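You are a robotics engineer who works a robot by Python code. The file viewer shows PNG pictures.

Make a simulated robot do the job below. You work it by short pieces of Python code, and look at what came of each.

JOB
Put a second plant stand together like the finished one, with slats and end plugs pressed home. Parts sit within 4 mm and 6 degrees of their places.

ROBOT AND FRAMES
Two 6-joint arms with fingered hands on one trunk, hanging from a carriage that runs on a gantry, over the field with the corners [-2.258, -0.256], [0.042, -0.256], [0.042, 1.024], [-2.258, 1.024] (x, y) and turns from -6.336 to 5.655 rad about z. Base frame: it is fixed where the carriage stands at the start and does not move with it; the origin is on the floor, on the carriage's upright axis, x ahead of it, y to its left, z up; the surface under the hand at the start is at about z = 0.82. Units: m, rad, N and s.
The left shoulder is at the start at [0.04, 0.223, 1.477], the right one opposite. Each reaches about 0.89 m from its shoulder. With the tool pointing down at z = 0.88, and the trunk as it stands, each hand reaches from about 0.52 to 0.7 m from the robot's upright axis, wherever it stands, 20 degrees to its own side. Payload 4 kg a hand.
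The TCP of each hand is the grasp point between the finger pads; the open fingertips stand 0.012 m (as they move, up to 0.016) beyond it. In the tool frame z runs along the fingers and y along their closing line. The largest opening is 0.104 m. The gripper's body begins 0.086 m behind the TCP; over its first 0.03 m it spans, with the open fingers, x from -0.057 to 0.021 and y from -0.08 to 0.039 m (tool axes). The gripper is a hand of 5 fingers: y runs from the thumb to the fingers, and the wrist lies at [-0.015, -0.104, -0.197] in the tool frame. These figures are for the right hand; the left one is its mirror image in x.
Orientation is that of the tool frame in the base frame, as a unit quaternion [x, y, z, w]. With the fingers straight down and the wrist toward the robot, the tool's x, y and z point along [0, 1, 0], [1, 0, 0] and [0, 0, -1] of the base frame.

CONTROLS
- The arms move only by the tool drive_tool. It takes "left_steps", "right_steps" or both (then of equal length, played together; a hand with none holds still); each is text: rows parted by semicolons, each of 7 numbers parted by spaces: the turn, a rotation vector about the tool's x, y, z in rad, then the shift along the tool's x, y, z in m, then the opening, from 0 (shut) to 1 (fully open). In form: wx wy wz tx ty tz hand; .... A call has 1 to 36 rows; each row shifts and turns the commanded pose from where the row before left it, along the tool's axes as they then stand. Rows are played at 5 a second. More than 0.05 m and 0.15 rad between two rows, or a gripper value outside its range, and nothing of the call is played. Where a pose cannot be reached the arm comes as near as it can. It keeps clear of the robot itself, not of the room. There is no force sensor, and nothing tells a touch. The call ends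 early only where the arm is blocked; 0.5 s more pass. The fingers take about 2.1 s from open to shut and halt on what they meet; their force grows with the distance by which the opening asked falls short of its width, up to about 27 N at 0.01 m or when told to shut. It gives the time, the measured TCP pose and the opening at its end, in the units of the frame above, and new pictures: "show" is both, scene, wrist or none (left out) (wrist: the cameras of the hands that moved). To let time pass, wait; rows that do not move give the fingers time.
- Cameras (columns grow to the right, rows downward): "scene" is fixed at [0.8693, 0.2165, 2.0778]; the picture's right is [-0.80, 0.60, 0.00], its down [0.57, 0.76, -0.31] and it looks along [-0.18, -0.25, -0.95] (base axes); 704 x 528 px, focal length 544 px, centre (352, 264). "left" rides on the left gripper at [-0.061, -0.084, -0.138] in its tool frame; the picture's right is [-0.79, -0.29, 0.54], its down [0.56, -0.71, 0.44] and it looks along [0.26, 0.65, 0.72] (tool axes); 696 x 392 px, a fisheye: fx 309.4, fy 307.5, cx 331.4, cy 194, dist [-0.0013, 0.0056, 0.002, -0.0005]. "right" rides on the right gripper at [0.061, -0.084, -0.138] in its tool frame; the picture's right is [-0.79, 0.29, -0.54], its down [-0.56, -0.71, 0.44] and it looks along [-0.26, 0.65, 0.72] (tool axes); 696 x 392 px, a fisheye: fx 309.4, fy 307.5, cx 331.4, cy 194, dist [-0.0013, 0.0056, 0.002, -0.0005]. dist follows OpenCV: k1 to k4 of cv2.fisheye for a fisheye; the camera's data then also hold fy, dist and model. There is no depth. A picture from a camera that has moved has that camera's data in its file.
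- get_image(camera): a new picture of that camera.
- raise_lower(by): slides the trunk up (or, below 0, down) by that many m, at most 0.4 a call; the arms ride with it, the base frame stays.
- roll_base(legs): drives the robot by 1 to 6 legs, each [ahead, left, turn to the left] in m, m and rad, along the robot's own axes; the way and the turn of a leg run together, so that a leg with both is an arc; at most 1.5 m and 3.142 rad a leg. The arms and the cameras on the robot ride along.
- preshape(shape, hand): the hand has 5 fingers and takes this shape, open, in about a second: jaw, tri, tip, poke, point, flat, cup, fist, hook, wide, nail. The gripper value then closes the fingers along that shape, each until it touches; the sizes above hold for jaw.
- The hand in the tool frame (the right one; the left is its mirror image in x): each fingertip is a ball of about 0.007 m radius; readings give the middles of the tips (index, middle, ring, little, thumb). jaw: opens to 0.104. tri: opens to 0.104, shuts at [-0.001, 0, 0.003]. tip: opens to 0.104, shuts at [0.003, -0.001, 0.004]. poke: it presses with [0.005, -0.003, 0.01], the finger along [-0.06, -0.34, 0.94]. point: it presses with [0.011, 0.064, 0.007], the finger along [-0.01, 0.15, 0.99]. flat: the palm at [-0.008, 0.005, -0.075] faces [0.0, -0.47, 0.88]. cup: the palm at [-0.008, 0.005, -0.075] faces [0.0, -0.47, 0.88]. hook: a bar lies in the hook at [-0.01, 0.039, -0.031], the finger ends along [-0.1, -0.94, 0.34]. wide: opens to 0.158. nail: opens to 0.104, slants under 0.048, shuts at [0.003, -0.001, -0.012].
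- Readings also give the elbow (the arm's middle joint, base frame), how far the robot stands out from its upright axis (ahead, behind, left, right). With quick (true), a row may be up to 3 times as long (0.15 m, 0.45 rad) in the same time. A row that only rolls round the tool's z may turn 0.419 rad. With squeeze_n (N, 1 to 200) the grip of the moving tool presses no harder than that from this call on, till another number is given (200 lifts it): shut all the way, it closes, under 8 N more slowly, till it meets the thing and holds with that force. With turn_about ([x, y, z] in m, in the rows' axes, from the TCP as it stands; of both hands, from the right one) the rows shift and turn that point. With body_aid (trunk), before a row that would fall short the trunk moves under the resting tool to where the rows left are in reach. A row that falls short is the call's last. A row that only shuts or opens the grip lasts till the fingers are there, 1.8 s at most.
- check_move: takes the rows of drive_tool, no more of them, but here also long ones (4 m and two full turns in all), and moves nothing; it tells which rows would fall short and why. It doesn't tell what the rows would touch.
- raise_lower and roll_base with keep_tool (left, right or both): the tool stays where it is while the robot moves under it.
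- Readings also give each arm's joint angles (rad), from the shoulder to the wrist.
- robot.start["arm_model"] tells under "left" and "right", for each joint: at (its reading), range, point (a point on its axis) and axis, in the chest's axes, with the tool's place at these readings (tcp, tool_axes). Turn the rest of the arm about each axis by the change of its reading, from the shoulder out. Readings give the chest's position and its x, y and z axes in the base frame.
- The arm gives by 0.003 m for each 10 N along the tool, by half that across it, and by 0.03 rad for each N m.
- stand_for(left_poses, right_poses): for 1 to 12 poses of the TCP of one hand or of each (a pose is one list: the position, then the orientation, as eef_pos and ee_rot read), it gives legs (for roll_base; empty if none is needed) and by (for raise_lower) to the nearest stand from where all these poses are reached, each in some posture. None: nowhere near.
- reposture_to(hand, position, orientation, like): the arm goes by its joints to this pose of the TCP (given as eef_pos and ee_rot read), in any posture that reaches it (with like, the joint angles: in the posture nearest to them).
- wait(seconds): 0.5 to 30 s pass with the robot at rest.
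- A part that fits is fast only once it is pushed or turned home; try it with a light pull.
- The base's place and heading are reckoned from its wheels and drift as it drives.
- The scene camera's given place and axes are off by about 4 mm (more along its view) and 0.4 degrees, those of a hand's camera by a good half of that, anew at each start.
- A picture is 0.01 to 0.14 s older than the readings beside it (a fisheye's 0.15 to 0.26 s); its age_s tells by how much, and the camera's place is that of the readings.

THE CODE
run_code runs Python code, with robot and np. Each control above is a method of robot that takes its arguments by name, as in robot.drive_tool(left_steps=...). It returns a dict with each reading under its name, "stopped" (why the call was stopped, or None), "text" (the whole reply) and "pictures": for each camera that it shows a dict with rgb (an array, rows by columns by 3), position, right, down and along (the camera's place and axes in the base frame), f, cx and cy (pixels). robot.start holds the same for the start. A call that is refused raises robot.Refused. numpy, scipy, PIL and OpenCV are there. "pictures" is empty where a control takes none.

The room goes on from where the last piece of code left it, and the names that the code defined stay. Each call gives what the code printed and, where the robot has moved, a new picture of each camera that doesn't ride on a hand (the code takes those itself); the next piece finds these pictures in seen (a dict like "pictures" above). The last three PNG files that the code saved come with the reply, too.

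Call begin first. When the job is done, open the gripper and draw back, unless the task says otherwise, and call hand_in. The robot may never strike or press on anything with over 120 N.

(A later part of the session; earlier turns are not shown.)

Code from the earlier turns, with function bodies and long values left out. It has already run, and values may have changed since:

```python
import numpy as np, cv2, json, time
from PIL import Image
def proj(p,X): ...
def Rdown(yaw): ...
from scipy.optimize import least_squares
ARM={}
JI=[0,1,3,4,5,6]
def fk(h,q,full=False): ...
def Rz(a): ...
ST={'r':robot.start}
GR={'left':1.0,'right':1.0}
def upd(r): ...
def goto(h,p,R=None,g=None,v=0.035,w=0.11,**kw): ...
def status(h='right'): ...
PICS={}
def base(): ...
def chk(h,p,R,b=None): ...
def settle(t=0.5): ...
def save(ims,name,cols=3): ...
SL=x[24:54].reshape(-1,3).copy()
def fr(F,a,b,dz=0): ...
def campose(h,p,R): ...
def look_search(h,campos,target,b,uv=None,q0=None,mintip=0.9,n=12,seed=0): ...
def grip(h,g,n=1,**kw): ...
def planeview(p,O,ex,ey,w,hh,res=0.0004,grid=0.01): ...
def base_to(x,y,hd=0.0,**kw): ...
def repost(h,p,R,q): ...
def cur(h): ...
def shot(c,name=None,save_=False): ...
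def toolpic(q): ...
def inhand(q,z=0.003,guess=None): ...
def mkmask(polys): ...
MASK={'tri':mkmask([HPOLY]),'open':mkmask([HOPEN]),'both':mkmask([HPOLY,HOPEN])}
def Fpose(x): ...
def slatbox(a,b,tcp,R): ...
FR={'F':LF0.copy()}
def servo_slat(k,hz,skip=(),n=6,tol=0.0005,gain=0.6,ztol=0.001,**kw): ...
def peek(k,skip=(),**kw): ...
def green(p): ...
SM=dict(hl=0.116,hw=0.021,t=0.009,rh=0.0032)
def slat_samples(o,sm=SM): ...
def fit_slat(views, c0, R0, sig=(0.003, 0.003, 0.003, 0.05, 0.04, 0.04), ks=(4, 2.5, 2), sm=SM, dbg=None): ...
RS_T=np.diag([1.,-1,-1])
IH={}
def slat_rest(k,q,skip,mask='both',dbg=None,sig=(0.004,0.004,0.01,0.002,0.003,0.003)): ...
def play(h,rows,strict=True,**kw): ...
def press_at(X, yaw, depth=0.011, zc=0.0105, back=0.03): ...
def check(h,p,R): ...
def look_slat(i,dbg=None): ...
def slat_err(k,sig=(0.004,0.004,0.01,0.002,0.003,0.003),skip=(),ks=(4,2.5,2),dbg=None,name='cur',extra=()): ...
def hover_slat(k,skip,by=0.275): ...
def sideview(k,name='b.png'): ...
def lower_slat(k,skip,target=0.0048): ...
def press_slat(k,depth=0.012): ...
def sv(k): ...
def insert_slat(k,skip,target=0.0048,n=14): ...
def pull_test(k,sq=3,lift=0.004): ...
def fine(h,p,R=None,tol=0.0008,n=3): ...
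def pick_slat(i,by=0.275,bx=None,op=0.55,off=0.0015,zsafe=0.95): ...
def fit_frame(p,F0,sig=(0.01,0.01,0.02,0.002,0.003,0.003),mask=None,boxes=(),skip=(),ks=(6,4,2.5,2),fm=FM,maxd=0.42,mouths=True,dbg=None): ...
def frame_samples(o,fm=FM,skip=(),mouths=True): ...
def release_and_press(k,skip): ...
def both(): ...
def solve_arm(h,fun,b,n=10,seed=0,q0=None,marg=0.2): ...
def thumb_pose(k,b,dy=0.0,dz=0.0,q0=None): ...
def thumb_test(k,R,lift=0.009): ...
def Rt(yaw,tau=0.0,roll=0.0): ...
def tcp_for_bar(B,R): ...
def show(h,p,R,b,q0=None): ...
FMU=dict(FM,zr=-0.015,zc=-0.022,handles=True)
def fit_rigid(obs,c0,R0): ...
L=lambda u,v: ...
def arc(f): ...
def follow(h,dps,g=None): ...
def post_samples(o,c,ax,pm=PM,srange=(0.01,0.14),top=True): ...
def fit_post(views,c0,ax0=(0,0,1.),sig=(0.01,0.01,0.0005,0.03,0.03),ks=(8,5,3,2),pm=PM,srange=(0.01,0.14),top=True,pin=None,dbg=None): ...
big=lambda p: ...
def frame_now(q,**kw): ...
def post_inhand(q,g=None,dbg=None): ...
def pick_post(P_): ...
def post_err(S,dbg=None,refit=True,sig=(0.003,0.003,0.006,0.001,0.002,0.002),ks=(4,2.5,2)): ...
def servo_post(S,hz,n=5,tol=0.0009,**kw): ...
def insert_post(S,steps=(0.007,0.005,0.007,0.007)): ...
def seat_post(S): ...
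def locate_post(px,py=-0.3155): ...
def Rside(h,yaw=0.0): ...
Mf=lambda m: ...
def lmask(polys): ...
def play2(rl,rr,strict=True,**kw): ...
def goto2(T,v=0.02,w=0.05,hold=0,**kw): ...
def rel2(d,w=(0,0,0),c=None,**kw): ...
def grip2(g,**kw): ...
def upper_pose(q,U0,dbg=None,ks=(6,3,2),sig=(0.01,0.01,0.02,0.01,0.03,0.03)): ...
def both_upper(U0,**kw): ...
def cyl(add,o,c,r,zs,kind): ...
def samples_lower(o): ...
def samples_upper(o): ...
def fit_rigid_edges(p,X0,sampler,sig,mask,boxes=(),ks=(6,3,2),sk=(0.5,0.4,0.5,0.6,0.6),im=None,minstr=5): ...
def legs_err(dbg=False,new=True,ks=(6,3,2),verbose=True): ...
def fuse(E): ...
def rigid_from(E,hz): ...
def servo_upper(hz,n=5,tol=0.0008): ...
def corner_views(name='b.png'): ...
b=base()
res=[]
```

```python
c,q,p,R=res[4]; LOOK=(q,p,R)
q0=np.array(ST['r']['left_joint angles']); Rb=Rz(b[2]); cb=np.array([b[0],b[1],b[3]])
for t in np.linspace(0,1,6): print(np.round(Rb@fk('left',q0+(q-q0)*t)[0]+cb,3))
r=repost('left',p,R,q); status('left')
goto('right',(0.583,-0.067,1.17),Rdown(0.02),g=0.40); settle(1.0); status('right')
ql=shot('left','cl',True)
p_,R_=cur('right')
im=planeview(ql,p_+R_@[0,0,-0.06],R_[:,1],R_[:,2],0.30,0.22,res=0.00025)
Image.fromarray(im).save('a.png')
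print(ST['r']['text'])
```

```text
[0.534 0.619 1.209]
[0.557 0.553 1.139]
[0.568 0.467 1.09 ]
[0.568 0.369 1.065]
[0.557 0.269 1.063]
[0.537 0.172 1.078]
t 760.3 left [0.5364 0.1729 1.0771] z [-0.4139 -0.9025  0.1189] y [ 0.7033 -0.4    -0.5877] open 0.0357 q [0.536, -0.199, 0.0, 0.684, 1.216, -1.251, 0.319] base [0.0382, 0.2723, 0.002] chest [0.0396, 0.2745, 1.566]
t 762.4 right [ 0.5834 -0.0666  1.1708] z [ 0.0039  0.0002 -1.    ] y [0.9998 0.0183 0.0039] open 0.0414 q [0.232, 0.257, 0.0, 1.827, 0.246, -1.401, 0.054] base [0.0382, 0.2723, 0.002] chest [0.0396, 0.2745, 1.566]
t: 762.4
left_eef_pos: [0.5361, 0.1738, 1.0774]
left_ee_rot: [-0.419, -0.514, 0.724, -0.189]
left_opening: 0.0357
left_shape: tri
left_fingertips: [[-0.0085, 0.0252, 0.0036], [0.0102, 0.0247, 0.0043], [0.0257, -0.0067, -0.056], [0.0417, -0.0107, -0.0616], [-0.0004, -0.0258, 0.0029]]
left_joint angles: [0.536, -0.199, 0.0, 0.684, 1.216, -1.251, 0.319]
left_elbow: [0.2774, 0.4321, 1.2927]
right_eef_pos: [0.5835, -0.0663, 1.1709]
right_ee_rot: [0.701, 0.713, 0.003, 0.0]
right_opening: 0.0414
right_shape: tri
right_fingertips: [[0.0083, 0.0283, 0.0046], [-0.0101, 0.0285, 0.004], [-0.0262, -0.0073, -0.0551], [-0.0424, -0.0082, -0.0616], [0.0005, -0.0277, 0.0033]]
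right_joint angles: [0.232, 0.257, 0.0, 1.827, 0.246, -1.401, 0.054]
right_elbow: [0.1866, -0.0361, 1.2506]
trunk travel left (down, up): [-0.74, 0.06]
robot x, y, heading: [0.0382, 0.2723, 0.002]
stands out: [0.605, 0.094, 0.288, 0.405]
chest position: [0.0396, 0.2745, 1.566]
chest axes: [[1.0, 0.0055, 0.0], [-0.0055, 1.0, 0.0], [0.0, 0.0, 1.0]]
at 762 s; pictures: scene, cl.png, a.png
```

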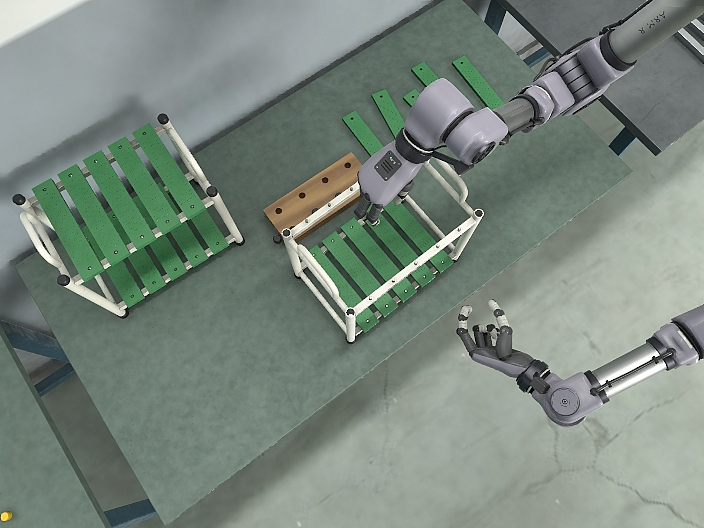

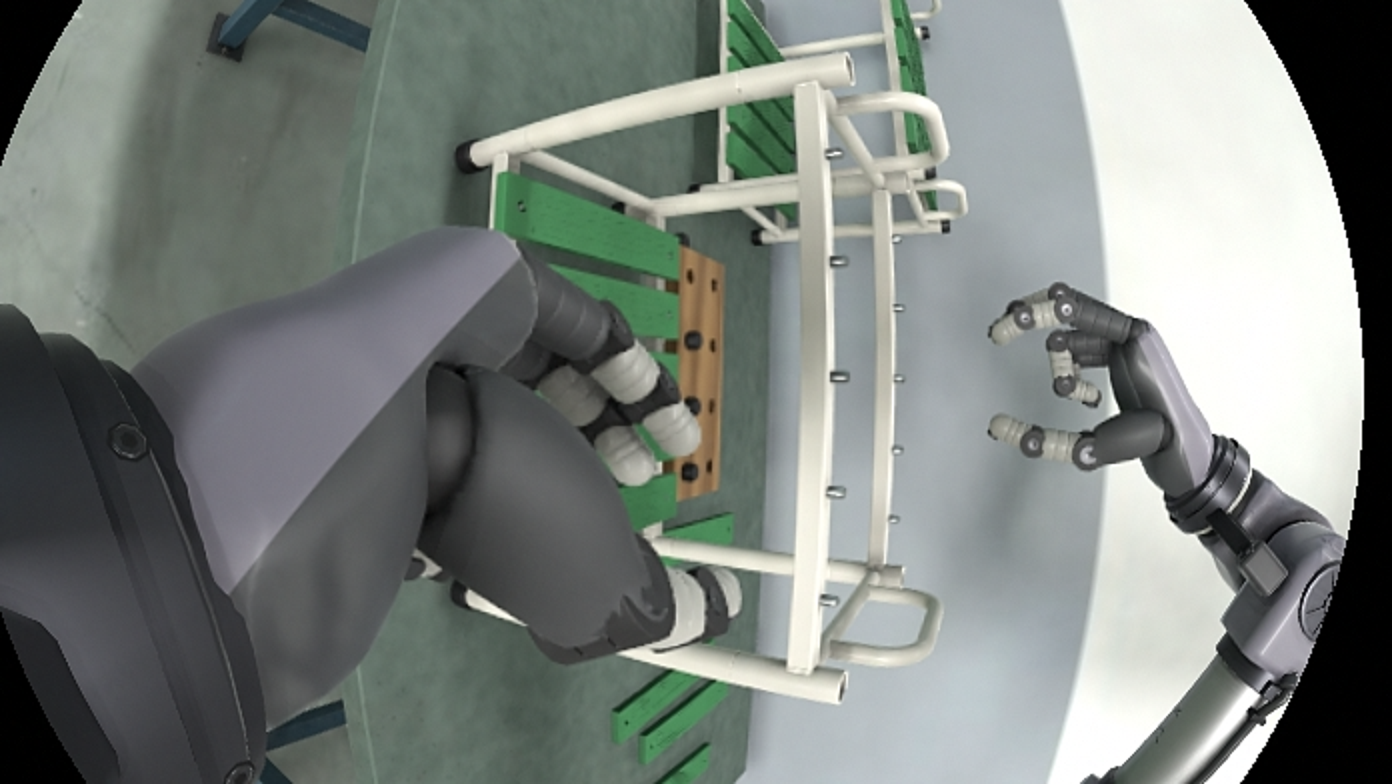

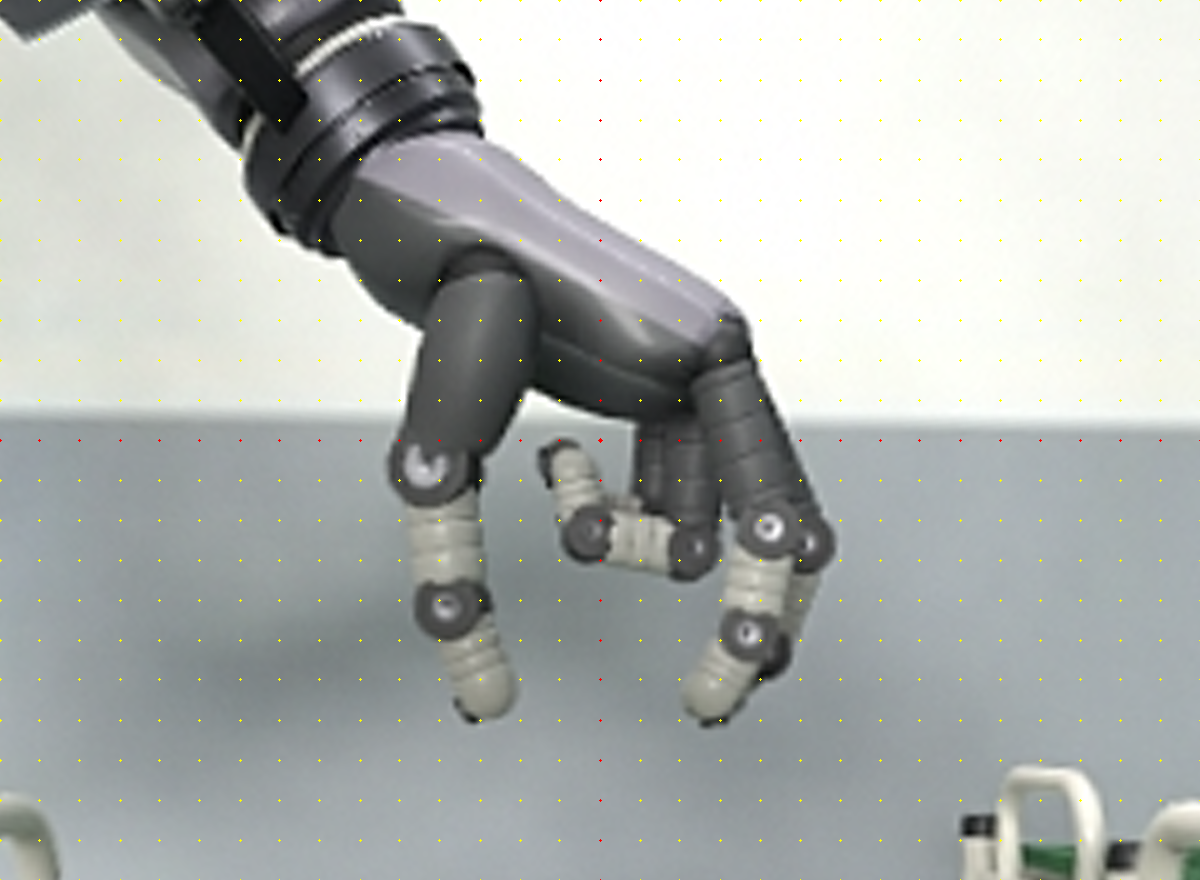

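```python
def prof(w=0.16,hh=0.13,res=0.00025,xo=0.0):
    ql=shot('left','cl'); p_,R_=cur('right')
    return planeview(ql,p_+R_@[xo,0,-0.05],R_[:,1],R_[:,2],w,hh,res=res)
T=[]
for sh,g in (('tip',0.40),('wide',0.265),('jaw',0.40),('nail',0.40)):
    upd(robot.preshape(shape=sh,hand='right')); GR['right']=1.0
    grip('right',g); settle(1.0); print(sh,ST['r']['right_opening'],ST['r']['right_fingertips'])
    T.append(prof())
save(T,'a.png',2)
```

```text
tip 0.0397 [[0.0082, 0.0275, 0.005], [-0.0102, -0.0042, -0.0473], [-0.0258, -0.007, -0.0552], [-0.0424, -0.0082, -0.0616], [-0.0004, -0.0288, 0.0022]]
wide 0.0415 [[0.0082, 0.028, 0.0043], [-0.01, 0.0279, 0.0034], [-0.0283, 0.0289, -0.0004], [-0.0484, 0.029, -0.0125], [0.0001, -0.0287, 0.0038]]
jaw 0.0415 [[0.0075, 0.0279, 0.0042], [-0.0098, 0.028, 0.0039], [-0.0281, 0.0283, 0.0006], [-0.0485, 0.0296, -0.012], [-0.0004, -0.0291, 0.0034]]
nail 0.0403 [[0.0082, 0.0271, -0.0114], [-0.0096, -0.004, -0.0473], [-0.0262, -0.0077, -0.0558], [-0.0424, -0.01, -0.0625], [0.0012, -0.0288, -0.0127]]
at 779 s; pictures: scene, a.png
```

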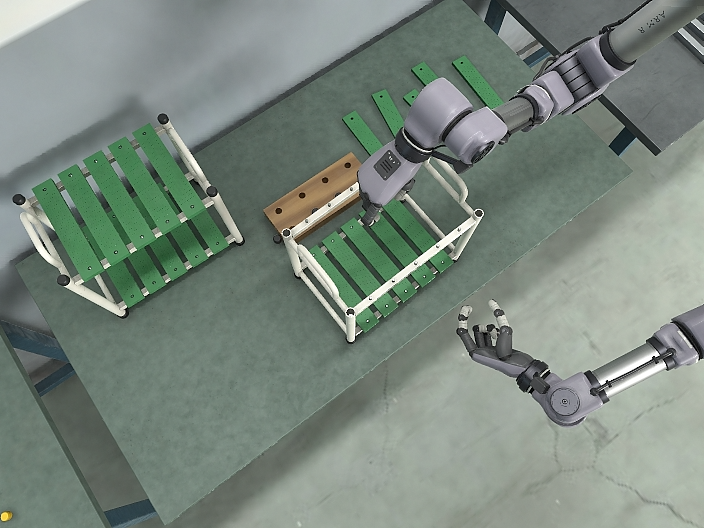

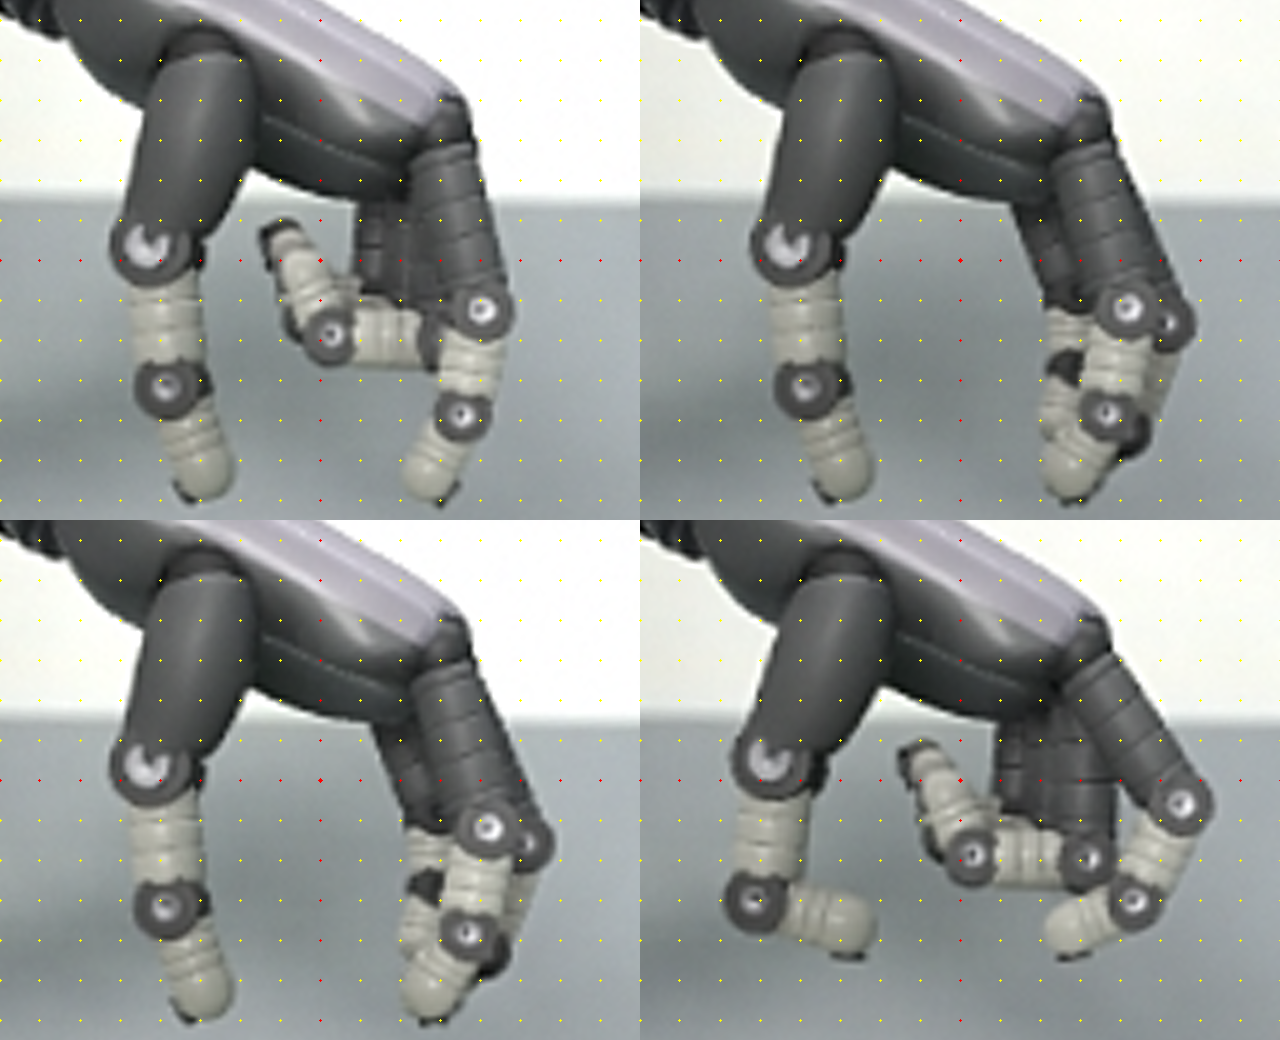

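```python
upd(robot.preshape(shape='tri',hand='right')); GR['right']=1.0
grip('right',0.40); settle()
FL=FR['F'].copy()
FU0=np.r_[FL[:3],FL[3]+0.209]
q=shot('right','cur'); 
x,info=fit_frame(q,FU0,sig=(0.01,0.01,0.02,0.004,0.004,0.004),mask=MASK['tri'],fm=FMU,ks=(8,5,3,2),dbg='a.png'); print(x,info)
FU=x[:4].copy()
ql=shot('left','cl')
xl,infol=fit_frame(ql,FU,sig=(0.01,0.01,0.02,0.004,0.004,0.004),mask=MASK['Ltri'],fm=FMU,ks=(5,3,2),maxd=0.6,mouths=False); print(xl,infol)
c,R=Fpose(xl)
T=[planeview(ql,c+R@[a,0.055,0.01],R[:,0],-R[:,2],0.12,0.10,res=0.0002) for a in (-0.15,0.15)]
T+=[planeview(ql,c+R@[a,-0.055,0.01],R[:,0],-R[:,2],0.12,0.10,res=0.0002) for a in (-0.15,0.15)]
save(T,'b.png',2)
```

```text
[ 0.5828 -0.0666  0.0312  1.0991  0.0012  0.0002] {'n': [16, 76, 55, 0, 3], 'med': [0.27, -0.06, -0.03, None, -0.74], 'mad': 0.13, 'sd': array([0.0001, 0.0001, 0.0007, 0.0002, 0.0021, 0.0021])}
[ 0.5835 -0.0692  0.0372  1.0992 -0.0032  0.0012] {'n': [0, 208, 107, 0, 5], 'med': [None, -0.37, -0.02, None, -0.11], 'mad': 0.34, 'sd': array([0.0001, 0.0004, 0.0011, 0.0001, 0.0006, 0.0007])}
at 783 s; pictures: scene, a.png, b.png
```

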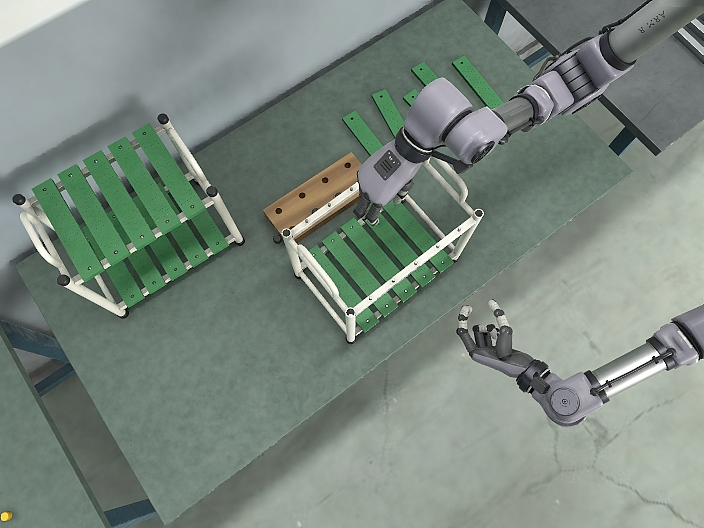

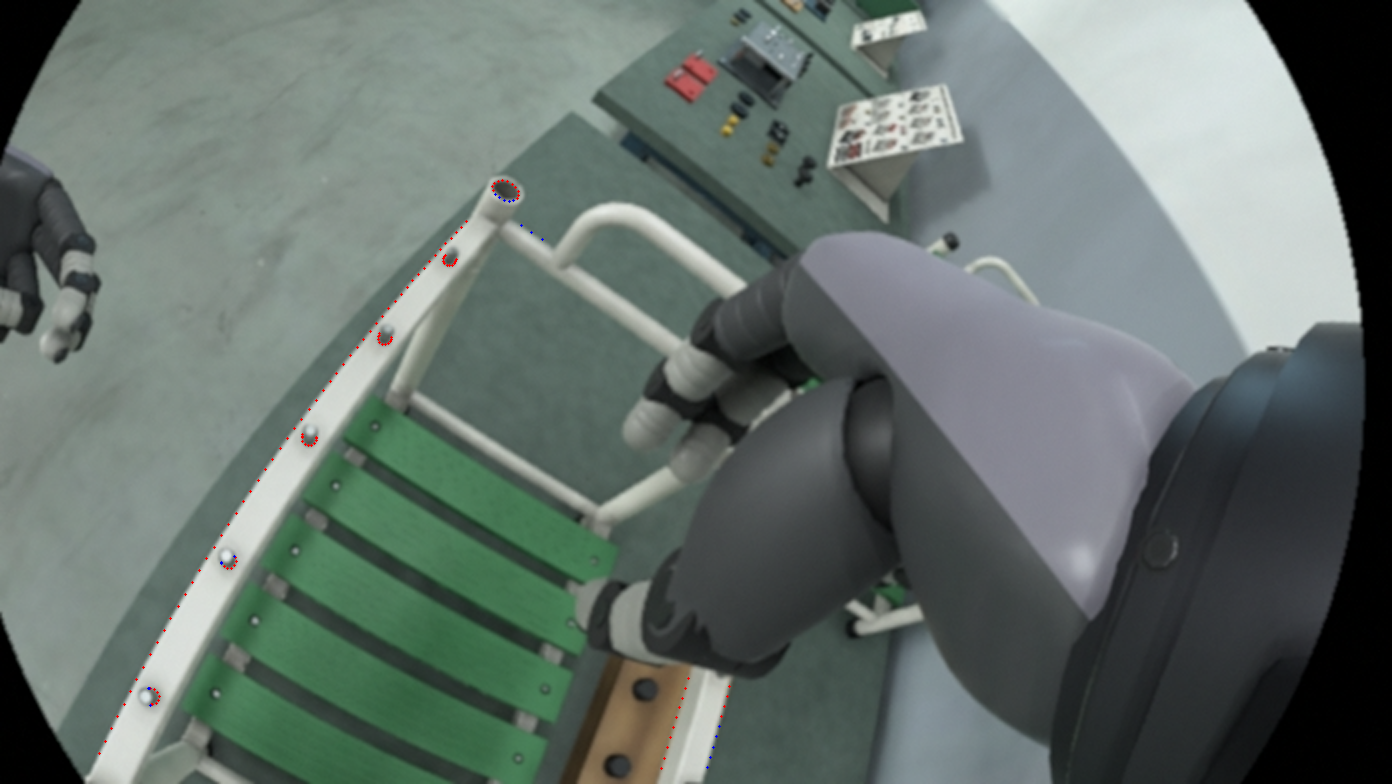

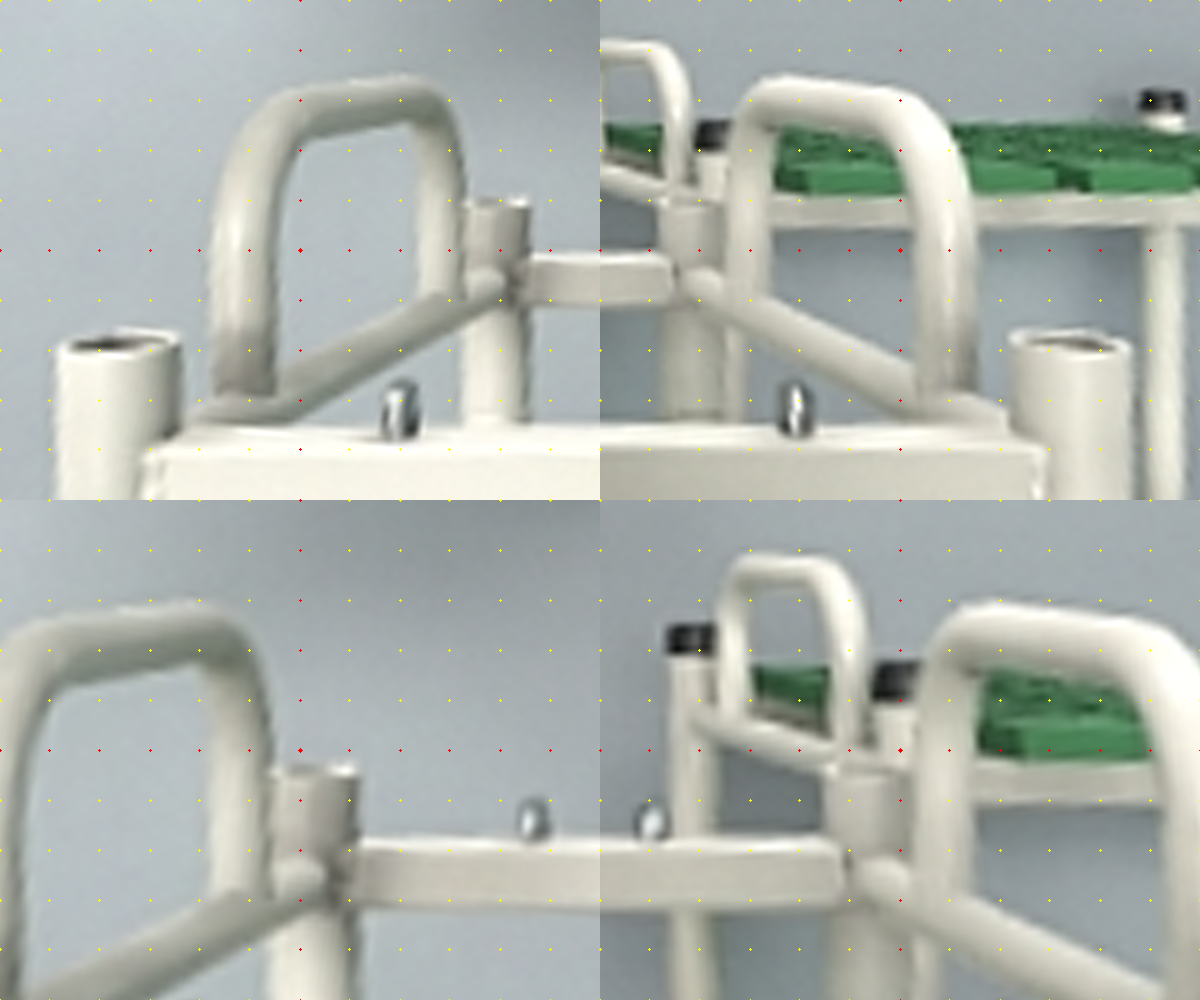

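```python
QPARK=np.array([0.143,0.34,0,2.065,0.312,-1.534,0.136])
def to_q(h,q):
    b=base(); p,R=fk(h,q); Rb=Rz(b[2]); return repost(h,Rb@p+np.array([b[0],b[1],b[3]]),Rb@R,q)
to_q('left',QPARK); status('left')
FR['F']=FU.copy()
for cz in (1.50,1.53):
    print('chest',cz)
    for i in (0,4):
        s=SL[i]
        for z in (0.833,1.19): print(' pick',i,z,chk('right',(s[0],s[1],z),Rdown(s[2]),(s[0]-0.51,s[1]+0.31,0,cz)))
    for k,tau in ((-2,-0.157),(2,0.157),(-2,0),(2,0)):
        for z in (1.10,1.19):
            X=fr(FU,k*0.056,0); print(' place',k,tau,z,chk('right',(X[0],X[1],z),Rt(0.03,tau),(0.04 if k>0 else -0.04,0.275,0,cz)))
print(RS_T,SM)
```

```text
t 785.6 left [0.5333 0.6194 1.209 ] z [-0.0037 -0.0004 -1.    ] y [ 0.9999 -0.0171 -0.0037] open 0.0357 q [0.143, 0.34, 0.0, 2.063, 0.311, -1.538, 0.14] base [0.0382, 0.2723, 0.002] chest [0.0396, 0.2744, 1.566]
chest 1.5
 pick 0 0.833 err 0.0000 marg 0.47 sv 0.072 q [ 0.17  0.07  0.    1.04  0.06 -0.56  0.01] elbow [ 0.011 -0.266  1.167] wrist [ 0.288 -0.341  1.03 ]
 pick 0 1.19 err 0.0000 marg 0.28 sv 0.082 q [ 0.29  0.16  0.    2.09  0.13 -1.73  0.11] elbow [ 0.048 -0.299  1.183] wrist [ 0.288 -0.341  1.387]
 pick 4 0.833 err 0.0000 marg 0.46 sv 0.071 q [ 0.17  0.06  0.    1.03  0.01 -0.56  0.08] elbow [-0.333 -0.226  1.167] wrist [-0.057 -0.299  1.03 ]
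 pick 4 1.19 err 0.0000 marg 0.28 sv 0.083 q [ 0.29  0.14  0.    2.08  0.09 -1.73  0.13] elbow [-0.295 -0.255  1.182] wrist [-0.057 -0.299  1.387]
 place -2 -0.157 1.1 err 0.0000 marg 0.42 sv 0.103 q [ 0.25  0.27  0.    1.84  0.27 -1.59  0.04] elbow [ 0.111 -0.039  1.186] wrist [ 0.399 -0.087  1.311]
 place -2 -0.157 1.19 err 0.0000 marg 0.17 sv 0.083 q [ 0.38  0.31  0.    1.97  0.34 -1.84  0.1 ] elbow [ 0.149 -0.054  1.207] wrist [ 0.399 -0.087  1.401]
 place 2 0.157 1.1 err 0.0000 marg 0.57 sv 0.122 q [ 0.47  0.17  0.    1.43  0.21 -1.09 -0.06] elbow [ 0.26  -0.007  1.211] wrist [ 0.561 -0.082  1.278]
 place 2 0.157 1.19 err 0.0000 marg 0.60 sv 0.126 q [ 0.56  0.19  0.    1.58  0.22 -1.33 -0.02] elbow [ 0.284 -0.014  1.229] wrist [ 0.561 -0.082  1.368]
 place -2 0 1.1 err 0.0000 marg 0.58 sv 0.100 q [ 0.13  0.3   0.    1.93  0.28 -1.4   0.08] elbow [ 0.074 -0.05   1.178] wrist [ 0.367 -0.088  1.297]
 place -2 0 1.19 err 0.0000 marg 0.35 sv 0.078 q [ 0.26  0.36  0.    2.08  0.36 -1.66  0.15] elbow [ 0.112 -0.071  1.197] wrist [ 0.367 -0.088  1.387]
 place 2 0 1.1 err 0.0000 marg 0.56 sv 0.124 q [ 0.58  0.16  0.    1.31  0.18 -1.25 -0.07] elbow [ 0.29  -0.002  1.231] wrist [ 0.591 -0.081  1.297]
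 place 2 0 1.19 err 0.0000 marg 0.53 sv 0.127 q [ 0.66  0.17  0.    1.46  0.19 -1.48 -0.05] elbow [ 0.313 -0.008  1.252] wrist [ 0.591 -0.081  1.387]
chest 1.53
 pick 0 0.833 err 0.0000 marg 0.46 sv 0.056 q [ 0.24  0.06  0.    0.84  0.07 -0.43 -0.01] elbow [ 0.033 -0.264  1.203] wrist [ 0.288 -0.341  1.03 ]
 pick 0 1.19 err 0.0000 marg 0.37 sv 0.089 q [ 0.23  0.15  0.    2.05  0.12 -1.63  0.1 ] elbow [ 0.031 -0.296  1.206] wrist [ 0.288 -0.341  1.387]
 pick 4 0.833 err 0.0000 marg 0.46 sv 0.054 q [ 0.24  0.05  0.    0.83  0.   -0.42  0.08] elbow [-0.312 -0.224  1.203] wrist [-0.057 -0.299  1.03 ]
 pick 4 1.19 err 0.0000 marg 0.37 sv 0.090 q [ 0.24  0.14  0.    2.04  0.08 -1.63  0.12] elbow [-0.313 -0.252  1.205] wrist [-0.057 -0.299  1.387]
 place -2 -0.157 1.1 err 0.0000 marg 0.50 sv 0.111 q [ 0.22  0.25  0.    1.78  0.26 -1.5   0.02] elbow [ 0.102 -0.033  1.211] wrist [ 0.399 -0.087  1.311]
 place -2 -0.157 1.19 err 0.0000 marg 0.25 sv 0.089 q [ 0.33  0.3   0.    1.94  0.31 -1.76  0.08] elbow [ 0.134 -0.049  1.228] wrist [ 0.399 -0.087  1.401]
 place 2 0.157 1.1 err 0.0000 marg 0.56 sv 0.116 q [ 0.45  0.16  0.    1.35  0.21 -1.01 -0.08] elbow [ 0.256 -0.004  1.238] wrist [ 0.561 -0.082  1.278]
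 place 2 0.157 1.19 err 0.0000 marg 0.59 sv 0.126 q [ 0.52  0.19  0.    1.54  0.21 -1.26 -0.03] elbow [ 0.274 -0.012  1.251] wrist [ 0.561 -0.082  1.368]
 place -2 0 1.1 err 0.0000 marg 0.65 sv 0.108 q [ 0.11  0.28  0.    1.86  0.26 -1.32  0.05] elbow [ 0.066 -0.042  1.204] wrist [ 0.367 -0.088  1.297]
 place -2 0 1.19 err 0.0000 marg 0.43 sv 0.085 q [ 0.21  0.34  0.    2.04  0.33 -1.57  0.13] elbow [ 0.097 -0.064  1.219] wrist [ 0.367 -0.088  1.387]
 place 2 0 1.1 err 0.0000 marg 0.55 sv 0.118 q [ 0.56  0.15  0.    1.24  0.18 -1.16 -0.08] elbow [0.286 0.    1.258] wrist [ 0.591 -0.081  1.297]
 place 2 0 1.19 err 0.0000 marg 0.57 sv 0.128 q [ 0.63  0.17  0.    1.42  0.19 -1.41 -0.05] elbow [ 0.304 -0.006  1.273] wrist [ 0.591 -0.081  1.387]
[[ 1.  0.  0.]
 [ 0. -1.  0.]
 [ 0.  0. -1.]] {'hl': 0.116, 'hw': 0.021, 't': 0.009, 'rh': 0.0032}
at 786 s; pictures: scene
```

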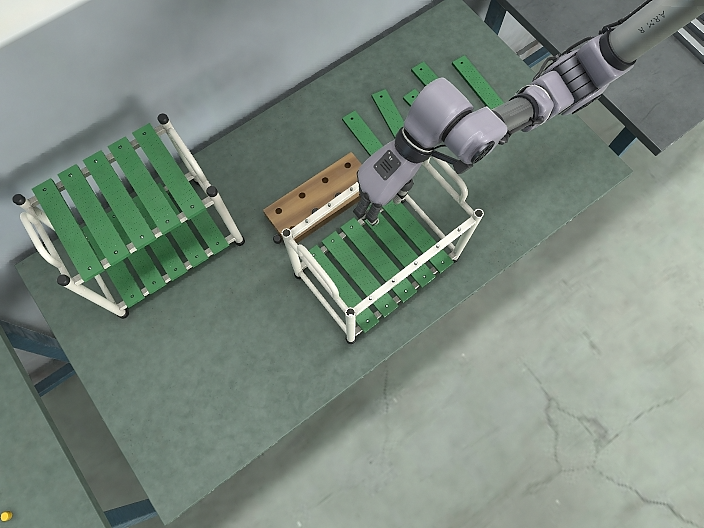

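```python
ZR=FMU['zr']; ZC=1.18
def hboxes(F):
    R=Rz(F[2]); out=[]
    for a in (-.16,.16):
        out.append((fr(F,a,0,0.035),R,(0.008,0.058,0.008)))
        for b_ in (-.055,.055): out.append((fr(F,a,b_,0.01),R,(0.008,0.009,0.03)))
    return out
def sboxes(F,skip): return [(fr(F,j*0.056,0,ZR+0.005),Rz(F[2]),(0.021,0.116,0.005)) for j in skip]
IH['guess']=None; IH['mask']='tri'
def slat_err(k,sig=(0.004,0.004,0.01,0.002,0.003,0.003),skip=(),ks=(4,2.5,2),dbg=None,name='cur',extra=()):
    q=shot('right',name); t=toolpic(q); a,b,inf=inhand(q,z=0.0025,guess=IH['guess']); yaw=np.arctan2((a-b)[1],(a-b)[0]); M=MASK[IH['mask']]
    cs,Rs,si,sd=fit_slat([(t,M,(),1.0)],(a+b)/2,Rz(yaw)@RS_T,sig=(0.003,0.003,0.003,0.03,0.04,0.04))
    a=cs+Rs@[0.1,0,0]; b=cs+Rs@[-0.1,0,0]; IH['roll']=Rs[2,1]; IH['cs']=cs; IH['Rs']=Rs
    bx=slatbox(a,b,q['tcp'],q['R'])
    F=FR['F']; boxes=[bx]+sboxes(F,skip)+hboxes(F)+list(extra)
    x,info=fit_frame(q,F,sig=sig,mask=M,boxes=boxes,skip=skip,ks=ks,dbg=dbg,fm=FMU,maxd=0.33)
    c,R=Fpose(x); A=q['tcp']+q['R']@(a-0.010*Rs[:,2]); B=q['tcp']+q['R']@(b-0.010*Rs[:,2])
    ea=(A-c)@R-[k*0.056,0.1,ZR]; eb=(B-c)@R-[k*0.056,-0.1,ZR]
    IH['tilt']=float(np.degrees(np.arcsin((q['R']@Rs[:,2])@R[:,0])))
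    return ea,eb,x,info,(a,b,inf),q
def slat_rest(k,q,skip,mask='both',dbg=None,sig=(0.004,0.004,0.01,0.002,0.003,0.003)):
    F=FR['F']; boxes=sboxes(F,skip)+hboxes(F)
    x,info=fit_frame(q,F,sig=sig,mask=MASK[mask],boxes=boxes,skip=skip,ks=(4,2.5,2),fm=FMU,maxd=0.35); c,R=Fpose(x)
    cs,Rs,si,sd=fit_slat([(q,MASK[mask],hboxes(F),1.0)],c+R@[k*0.056,0,ZR+0.010],R@Rz(np.pi/2),sig=(0.0005,0.0005,0.003,0.02,0.02,0.005),ks=(3,2),dbg=dbg)
    A=(cs+Rs@[0.1,0,-0.009]-c)@R-[k*0.056,0.1,ZR]; B=(cs+Rs@[-0.1,0,-0.009]-c)@R-[k*0.056,-0.1,ZR]
    print(' rest',k,np.round(A*1000,2),np.round(B*1000,2),info['n'],si)
    return A,B
def carry_up():
    p=cur('right')[0]
    if p[2]<ZC-0.003: goto('right',(p[0],p[1],ZC),v=0.03)
goto('right',(0.583,-0.067,ZC+0.066))
upd(robot.raise_lower(by=-0.066)); settle(); status('right'); status('left')
ok=pick_slat(1,by=SL[1][1]+0.32,bx=SL[1][0]-0.51); print(ok); status('right')
Image.fromarray(big(PICS['held'])).save('a.png')
```

```text
t 788.5 right [ 0.5827 -0.068   1.1803] z [ 0.0046  0.0006 -1.    ] y [0.9998 0.0191 0.0046] open 0.0424 q [0.328, 0.3, 0.0, 1.948, 0.293, -1.609, 0.099] base [0.0382, 0.2723, 0.002] chest [0.0392, 0.2741, 1.5013]
t 788.5 left [0.5331 0.6194 1.1437] z [-0.0036  0.0005 -1.    ] y [ 0.9998 -0.0182 -0.0036] open 0.0357 q [0.143, 0.34, 0.0, 2.061, 0.311, -1.536, 0.138] base [0.0382, 0.2723, 0.002] chest [0.0392, 0.2741, 1.5013]
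goto off by [ 0.0031 -0.0015 -0.0015] 0.00722046172131387
 slat 1 at [ 0.3032 -0.3404  0.8316] yaw -0.2061 vs [-0.0017 -0.0002  0.0008] -0.0014 [[(16, -0.17), (65, 0.05), None, None]]
 at [0.0002 0.0011 0.8327]
 held [99.6 -0.6  2.3] [-100.4   -2.     2.3] open 0.0355 score 122 76
True
t 810.6 right [ 0.305  -0.3408  0.9524] z [ 0.0026 -0.0028 -1.    ] y [ 0.9785 -0.2062  0.0031] open 0.0355 q [0.066, 0.084, 0.0, 1.531, -0.073, -0.965, 0.258] base [-0.2045, -0.021, 0.013] chest [-0.205, -0.019, 1.5018]
at 811 s; pictures: scene, a.png
```

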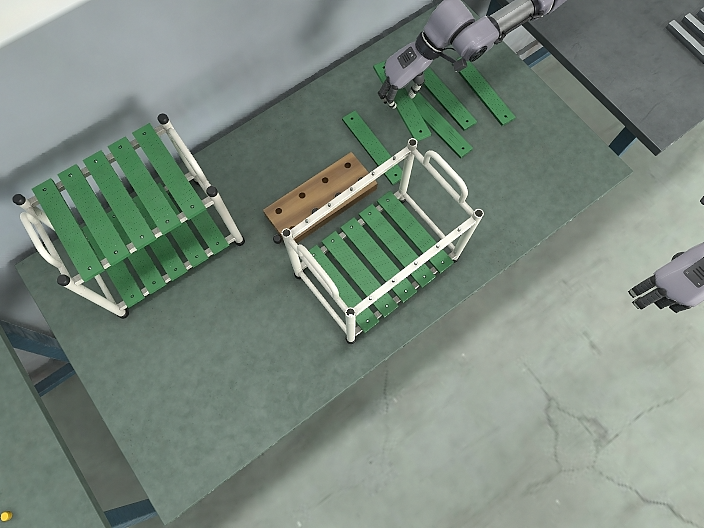

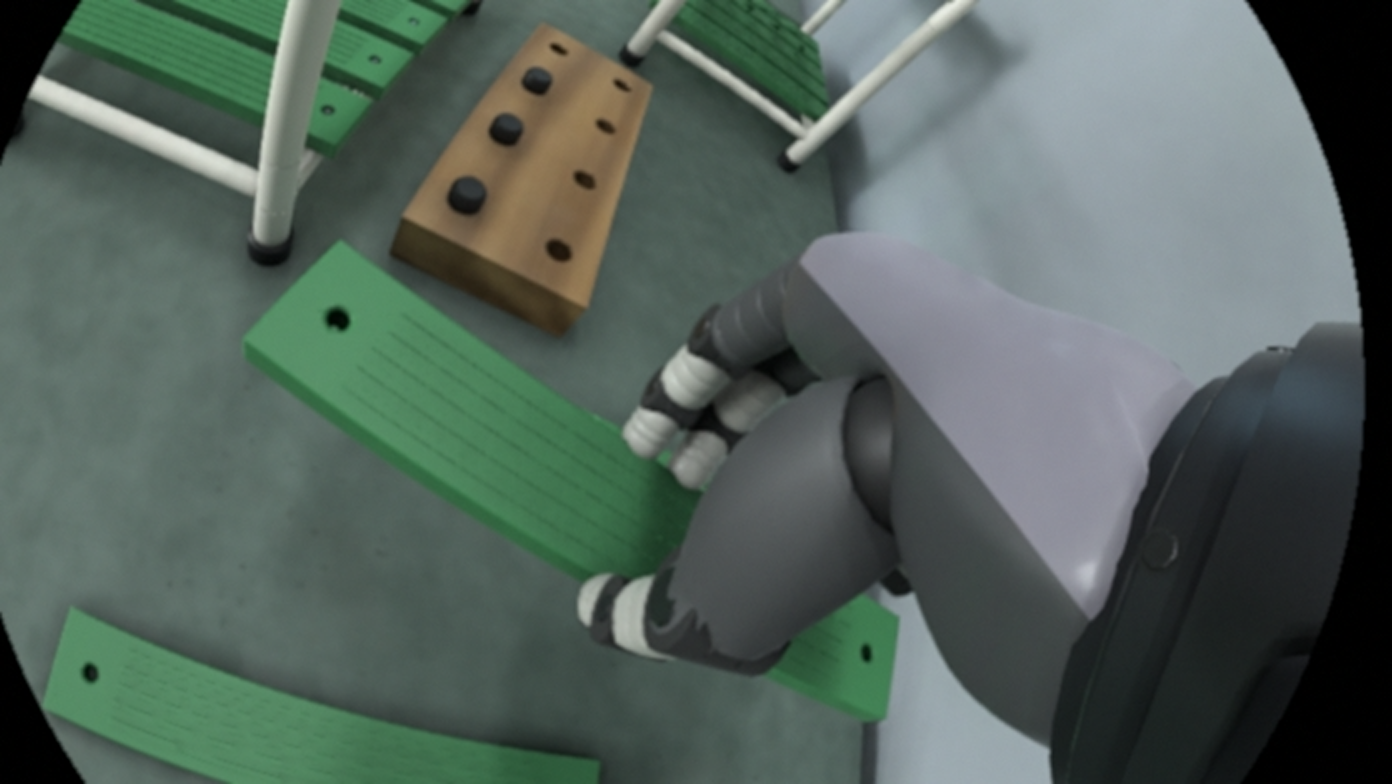

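```python
carry_up(); goto('right',cur('right')[0],Rdown(0.03))
base_to(-0.04,0.275); settle(); status('right')
def left_look(cp,target,uv=(470,190)):
    b=base(); c,q,p,R=look_search('left',np.array(cp),np.array(target),b,uv=uv,mintip=0.98,n=1)
    # refine from the known good posture
    m=ARM['left']; Rb=Rz(b[2]); cb=np.array([b[0],b[1],b[3]])
    def f(v):
        q=np.zeros(7); q[JI]=v; p,R=fk('left',q); p=Rb@p+cb; R=Rb@R; cam=campose('left',p,R)
        return np.r_[(cam['position']-cp)/0.02,(proj(cam,np.array(target))-uv)/40,max(0,0.15-p[1])/0.005,(v-LOOK[0][JI])*0.5]
    lo,hi=m['rng'][JI,0]+0.2,m['rng'][JI,1]-0.2; lo[2]=0.45
    s=least_squares(f,np.clip(LOOK[0][JI],lo+1e-3,hi-1e-3),bounds=(lo,hi)); q=np.zeros(7); q[JI]=s.x
    p,R=fk('left',q); p=Rb@p+cb; R=Rb@R; print('look',np.round(q,2),np.round(p,3),np.round(campose('left',p,R)['position'],3))
    q0=np.array(ST['r']['left_joint angles']); path=np.array([Rb@fk('left',q0+(q-q0)*t)[0]+cb for t in np.linspace(0,1,11)])
    assert path[:,1].min()>0.13 and path[:,2].min()>0.93, path
    repost('left',p,R,q)
X=fr(FR['F'],-0.112,0)
left_look((0.43,0.30,1.14),(0.45,-0.07,1.12))
goto('right',(X[0]+0.004,X[1],1.17),Rt(0.03,-0.157)); settle()
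ea,eb,x,info,ih,q=slat_err(-2,sig=(0.01,0.01,0.02,0.003,0.003,0.003),ks=(8,5,3,2),dbg='a.png'); print(ea,eb,x,info,IH['tilt'])
def side(a,name='b.png',w=0.16,hh=0.13,res=0.0002):
    ql=shot('left','cl'); F=FR['F']; R=Rz(F[2])
    im=planeview(ql,fr(F,a,0,0.025),R[:,0],-R[:,2],w,hh,res=res)
    if name: Image.fromarray(im).save(name)
    return im
side(-0.12)
```

```text
goto off by [-0.0037  0.0012  0.002 ] 0.0021205788339208123
goto off by [ 0.0026 -0.0017 -0.0015] 0.0016359873753029493
t 816.4 right [ 0.4707 -0.0518  1.1803] z [-0.0005  0.002  -1.    ] y [ 0.9998  0.0186 -0.0004] open 0.0355 q [0.244, 0.272, 0.0, 2.087, 0.265, -1.667, 0.12] base [-0.0355, 0.2733, 0.002] chest [-0.0353, 0.2751, 1.5011]
look [ 0.49 -0.2   0.    0.96  1.45 -1.21 -0.91] [0.505 0.162 1.082] [0.434 0.311 1.134]
[ 0.0018 -0.      0.0701] [-0.0028  0.0001  0.0752] [ 0.5825 -0.0673  0.0299  1.1007  0.0003  0.0001] {'n': [26, 31, 22, 0, 0], 'med': [-0.05, -0.03, 0.06, None, None], 'mad': 0.11, 'sd': array([0.0001, 0.0001, 0.0006, 0.0002, 0.0024, 0.002 ])} 9.061336563320749
at 821 s; pictures: scene, a.png, b.png
```

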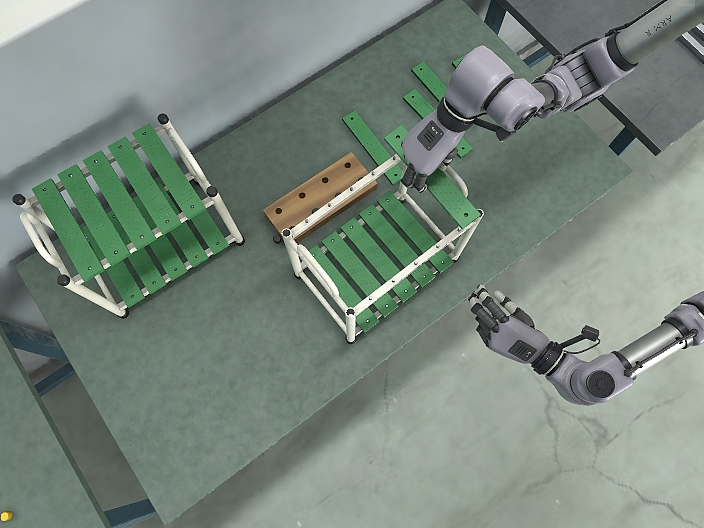

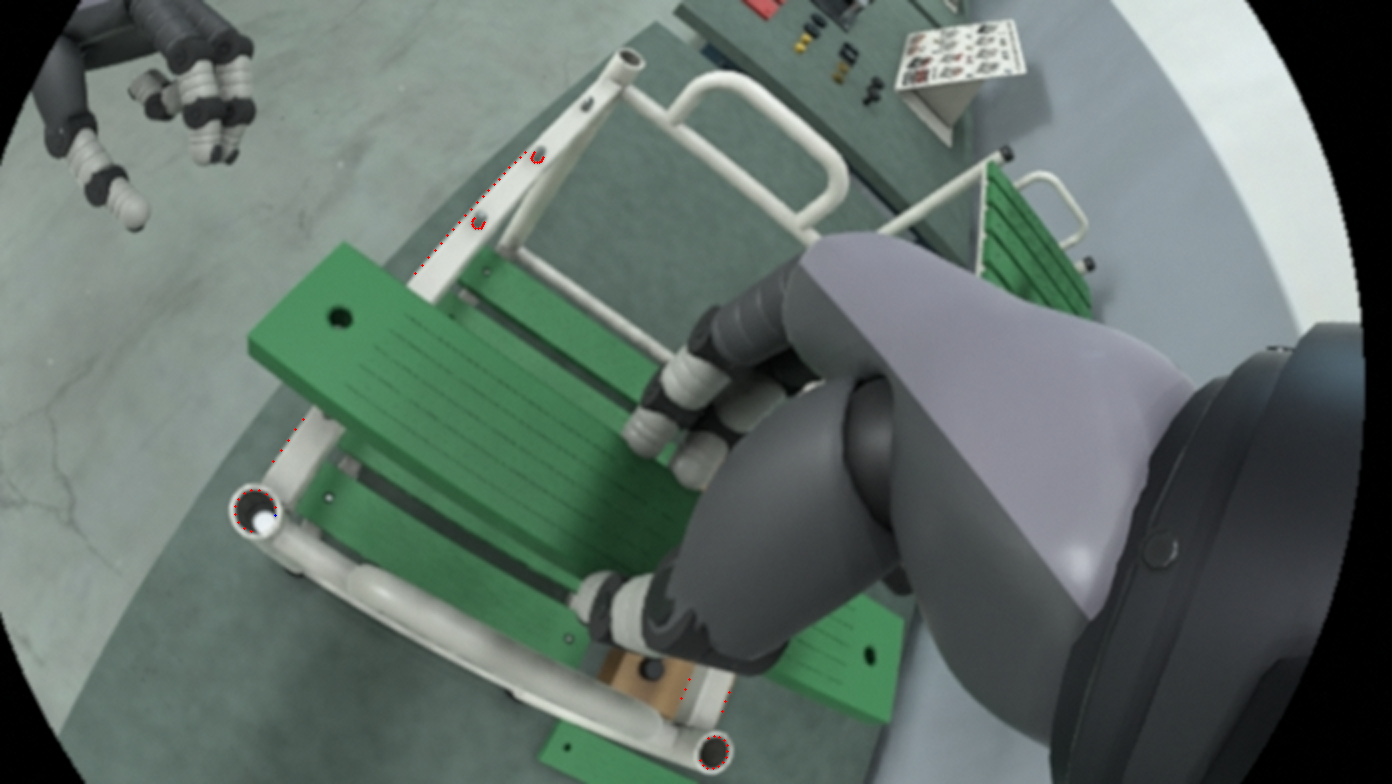

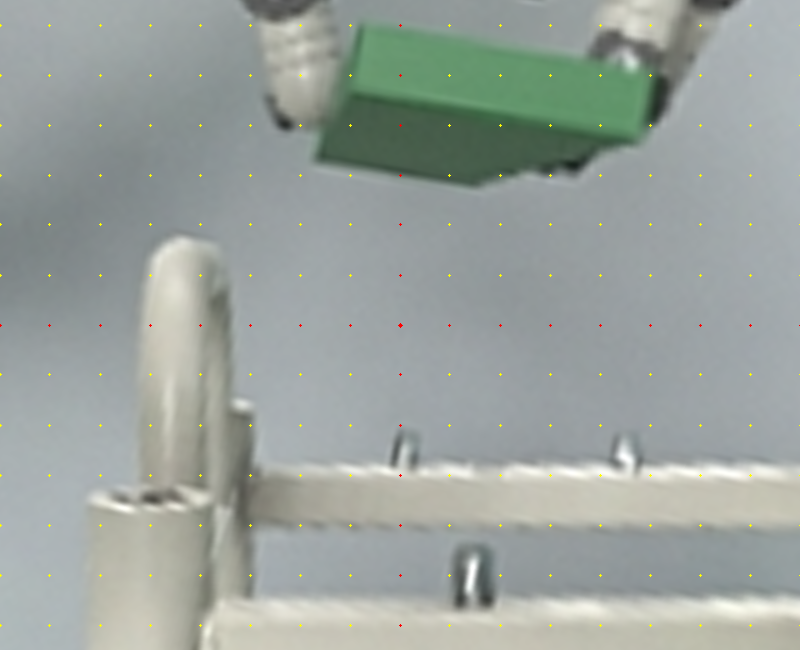

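```python
FR['F']=x[:4].copy()
servo_slat(-2,0.06,n=4,tol=0.0008)
T=[side(-0.13,None,w=0.12,hh=0.13)]
servo_slat(-2,0.035,n=3,tol=0.0008); T.append(side(-0.13,None,w=0.12,hh=0.13))
servo_slat(-2,0.020,n=3,tol=0.0008,dbg='a.png'); T.append(side(-0.13,None,w=0.12,hh=0.13)); print(IH['tilt'])
save(T,'b.png',3)
```

```text
ea [ 1.85  0.   70.05] eb [-2.78  0.12 75.23] n [24, 31, 22, 0, 0] mad 0.11 hand [99.7  1.2  3.9] [-100.2   -3.3   -0. ]
 ea [-1.54 -0.99 61.23] eb [ 2.67 -0.94 62.86] n [20, 33, 22, 0, 0] mad 0.16 hand [99.2 -0.6  3.6] [-100.8   -1.7    0. ]
 ea [-0.87 -1.26 58.98] eb [-0.   -1.26 59.63] n [24, 34, 22, 0, 0] mad 0.1 hand [99.2 -0.7  3.6] [-100.8   -1.6    0. ]
 ea [ 0.42 -0.17 60.33] eb [-0.36 -0.16 59.39] n [21, 34, 22, 0, 0] mad 0.12 hand [99.1 -0.8  3.4] [-100.9   -1.6    0.1]
 ea [ 0.49 -0.14 60.22] eb [-0.31 -0.14 59.39] n [23, 34, 22, 0, 0] mad 0.13 hand [99.1 -0.8  3.5] [-100.8   -1.6    0. ]
 ea [-0.69 -0.64 37.25] eb [-1.22 -0.64 35.68] n [18, 37, 33, 0, 0] mad 0.1 hand [98.9 -1.1  3. ] [-101.    -1.6    0.2]
 ea [ 0.83  0.32 33.55] eb [-1.2   0.35 36.47] n [17, 38, 33, 0, 0] mad 0.1 hand [99.5  0.5  4. ] [-100.4   -3.2   -0.4]
 ea [ 0.82  0.32 33.59] eb [-1.21  0.35 36.51] n [16, 38, 33, 0, 0] mad 0.11 hand [99.5  0.5  4. ] [-100.4   -3.2   -0.4]
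 ea [ 0.86  0.17 20.58] eb [-0.68  0.17 20.83] n [14, 41, 33, 0, 0] mad 0.15 hand [99.3  0.2  3.7] [-100.6   -3.2   -0.3]
 ea [-1.97 -0.09 21.05] eb [ 2.27 -0.04 20.43] n [14, 40, 33, 0, 0] mad 0.17 hand [98.7 -1.9  3.5] [-101.2   -1.3   -0.2]
9.325123503899942
at 829 s; pictures: scene, a.png, b.png
```

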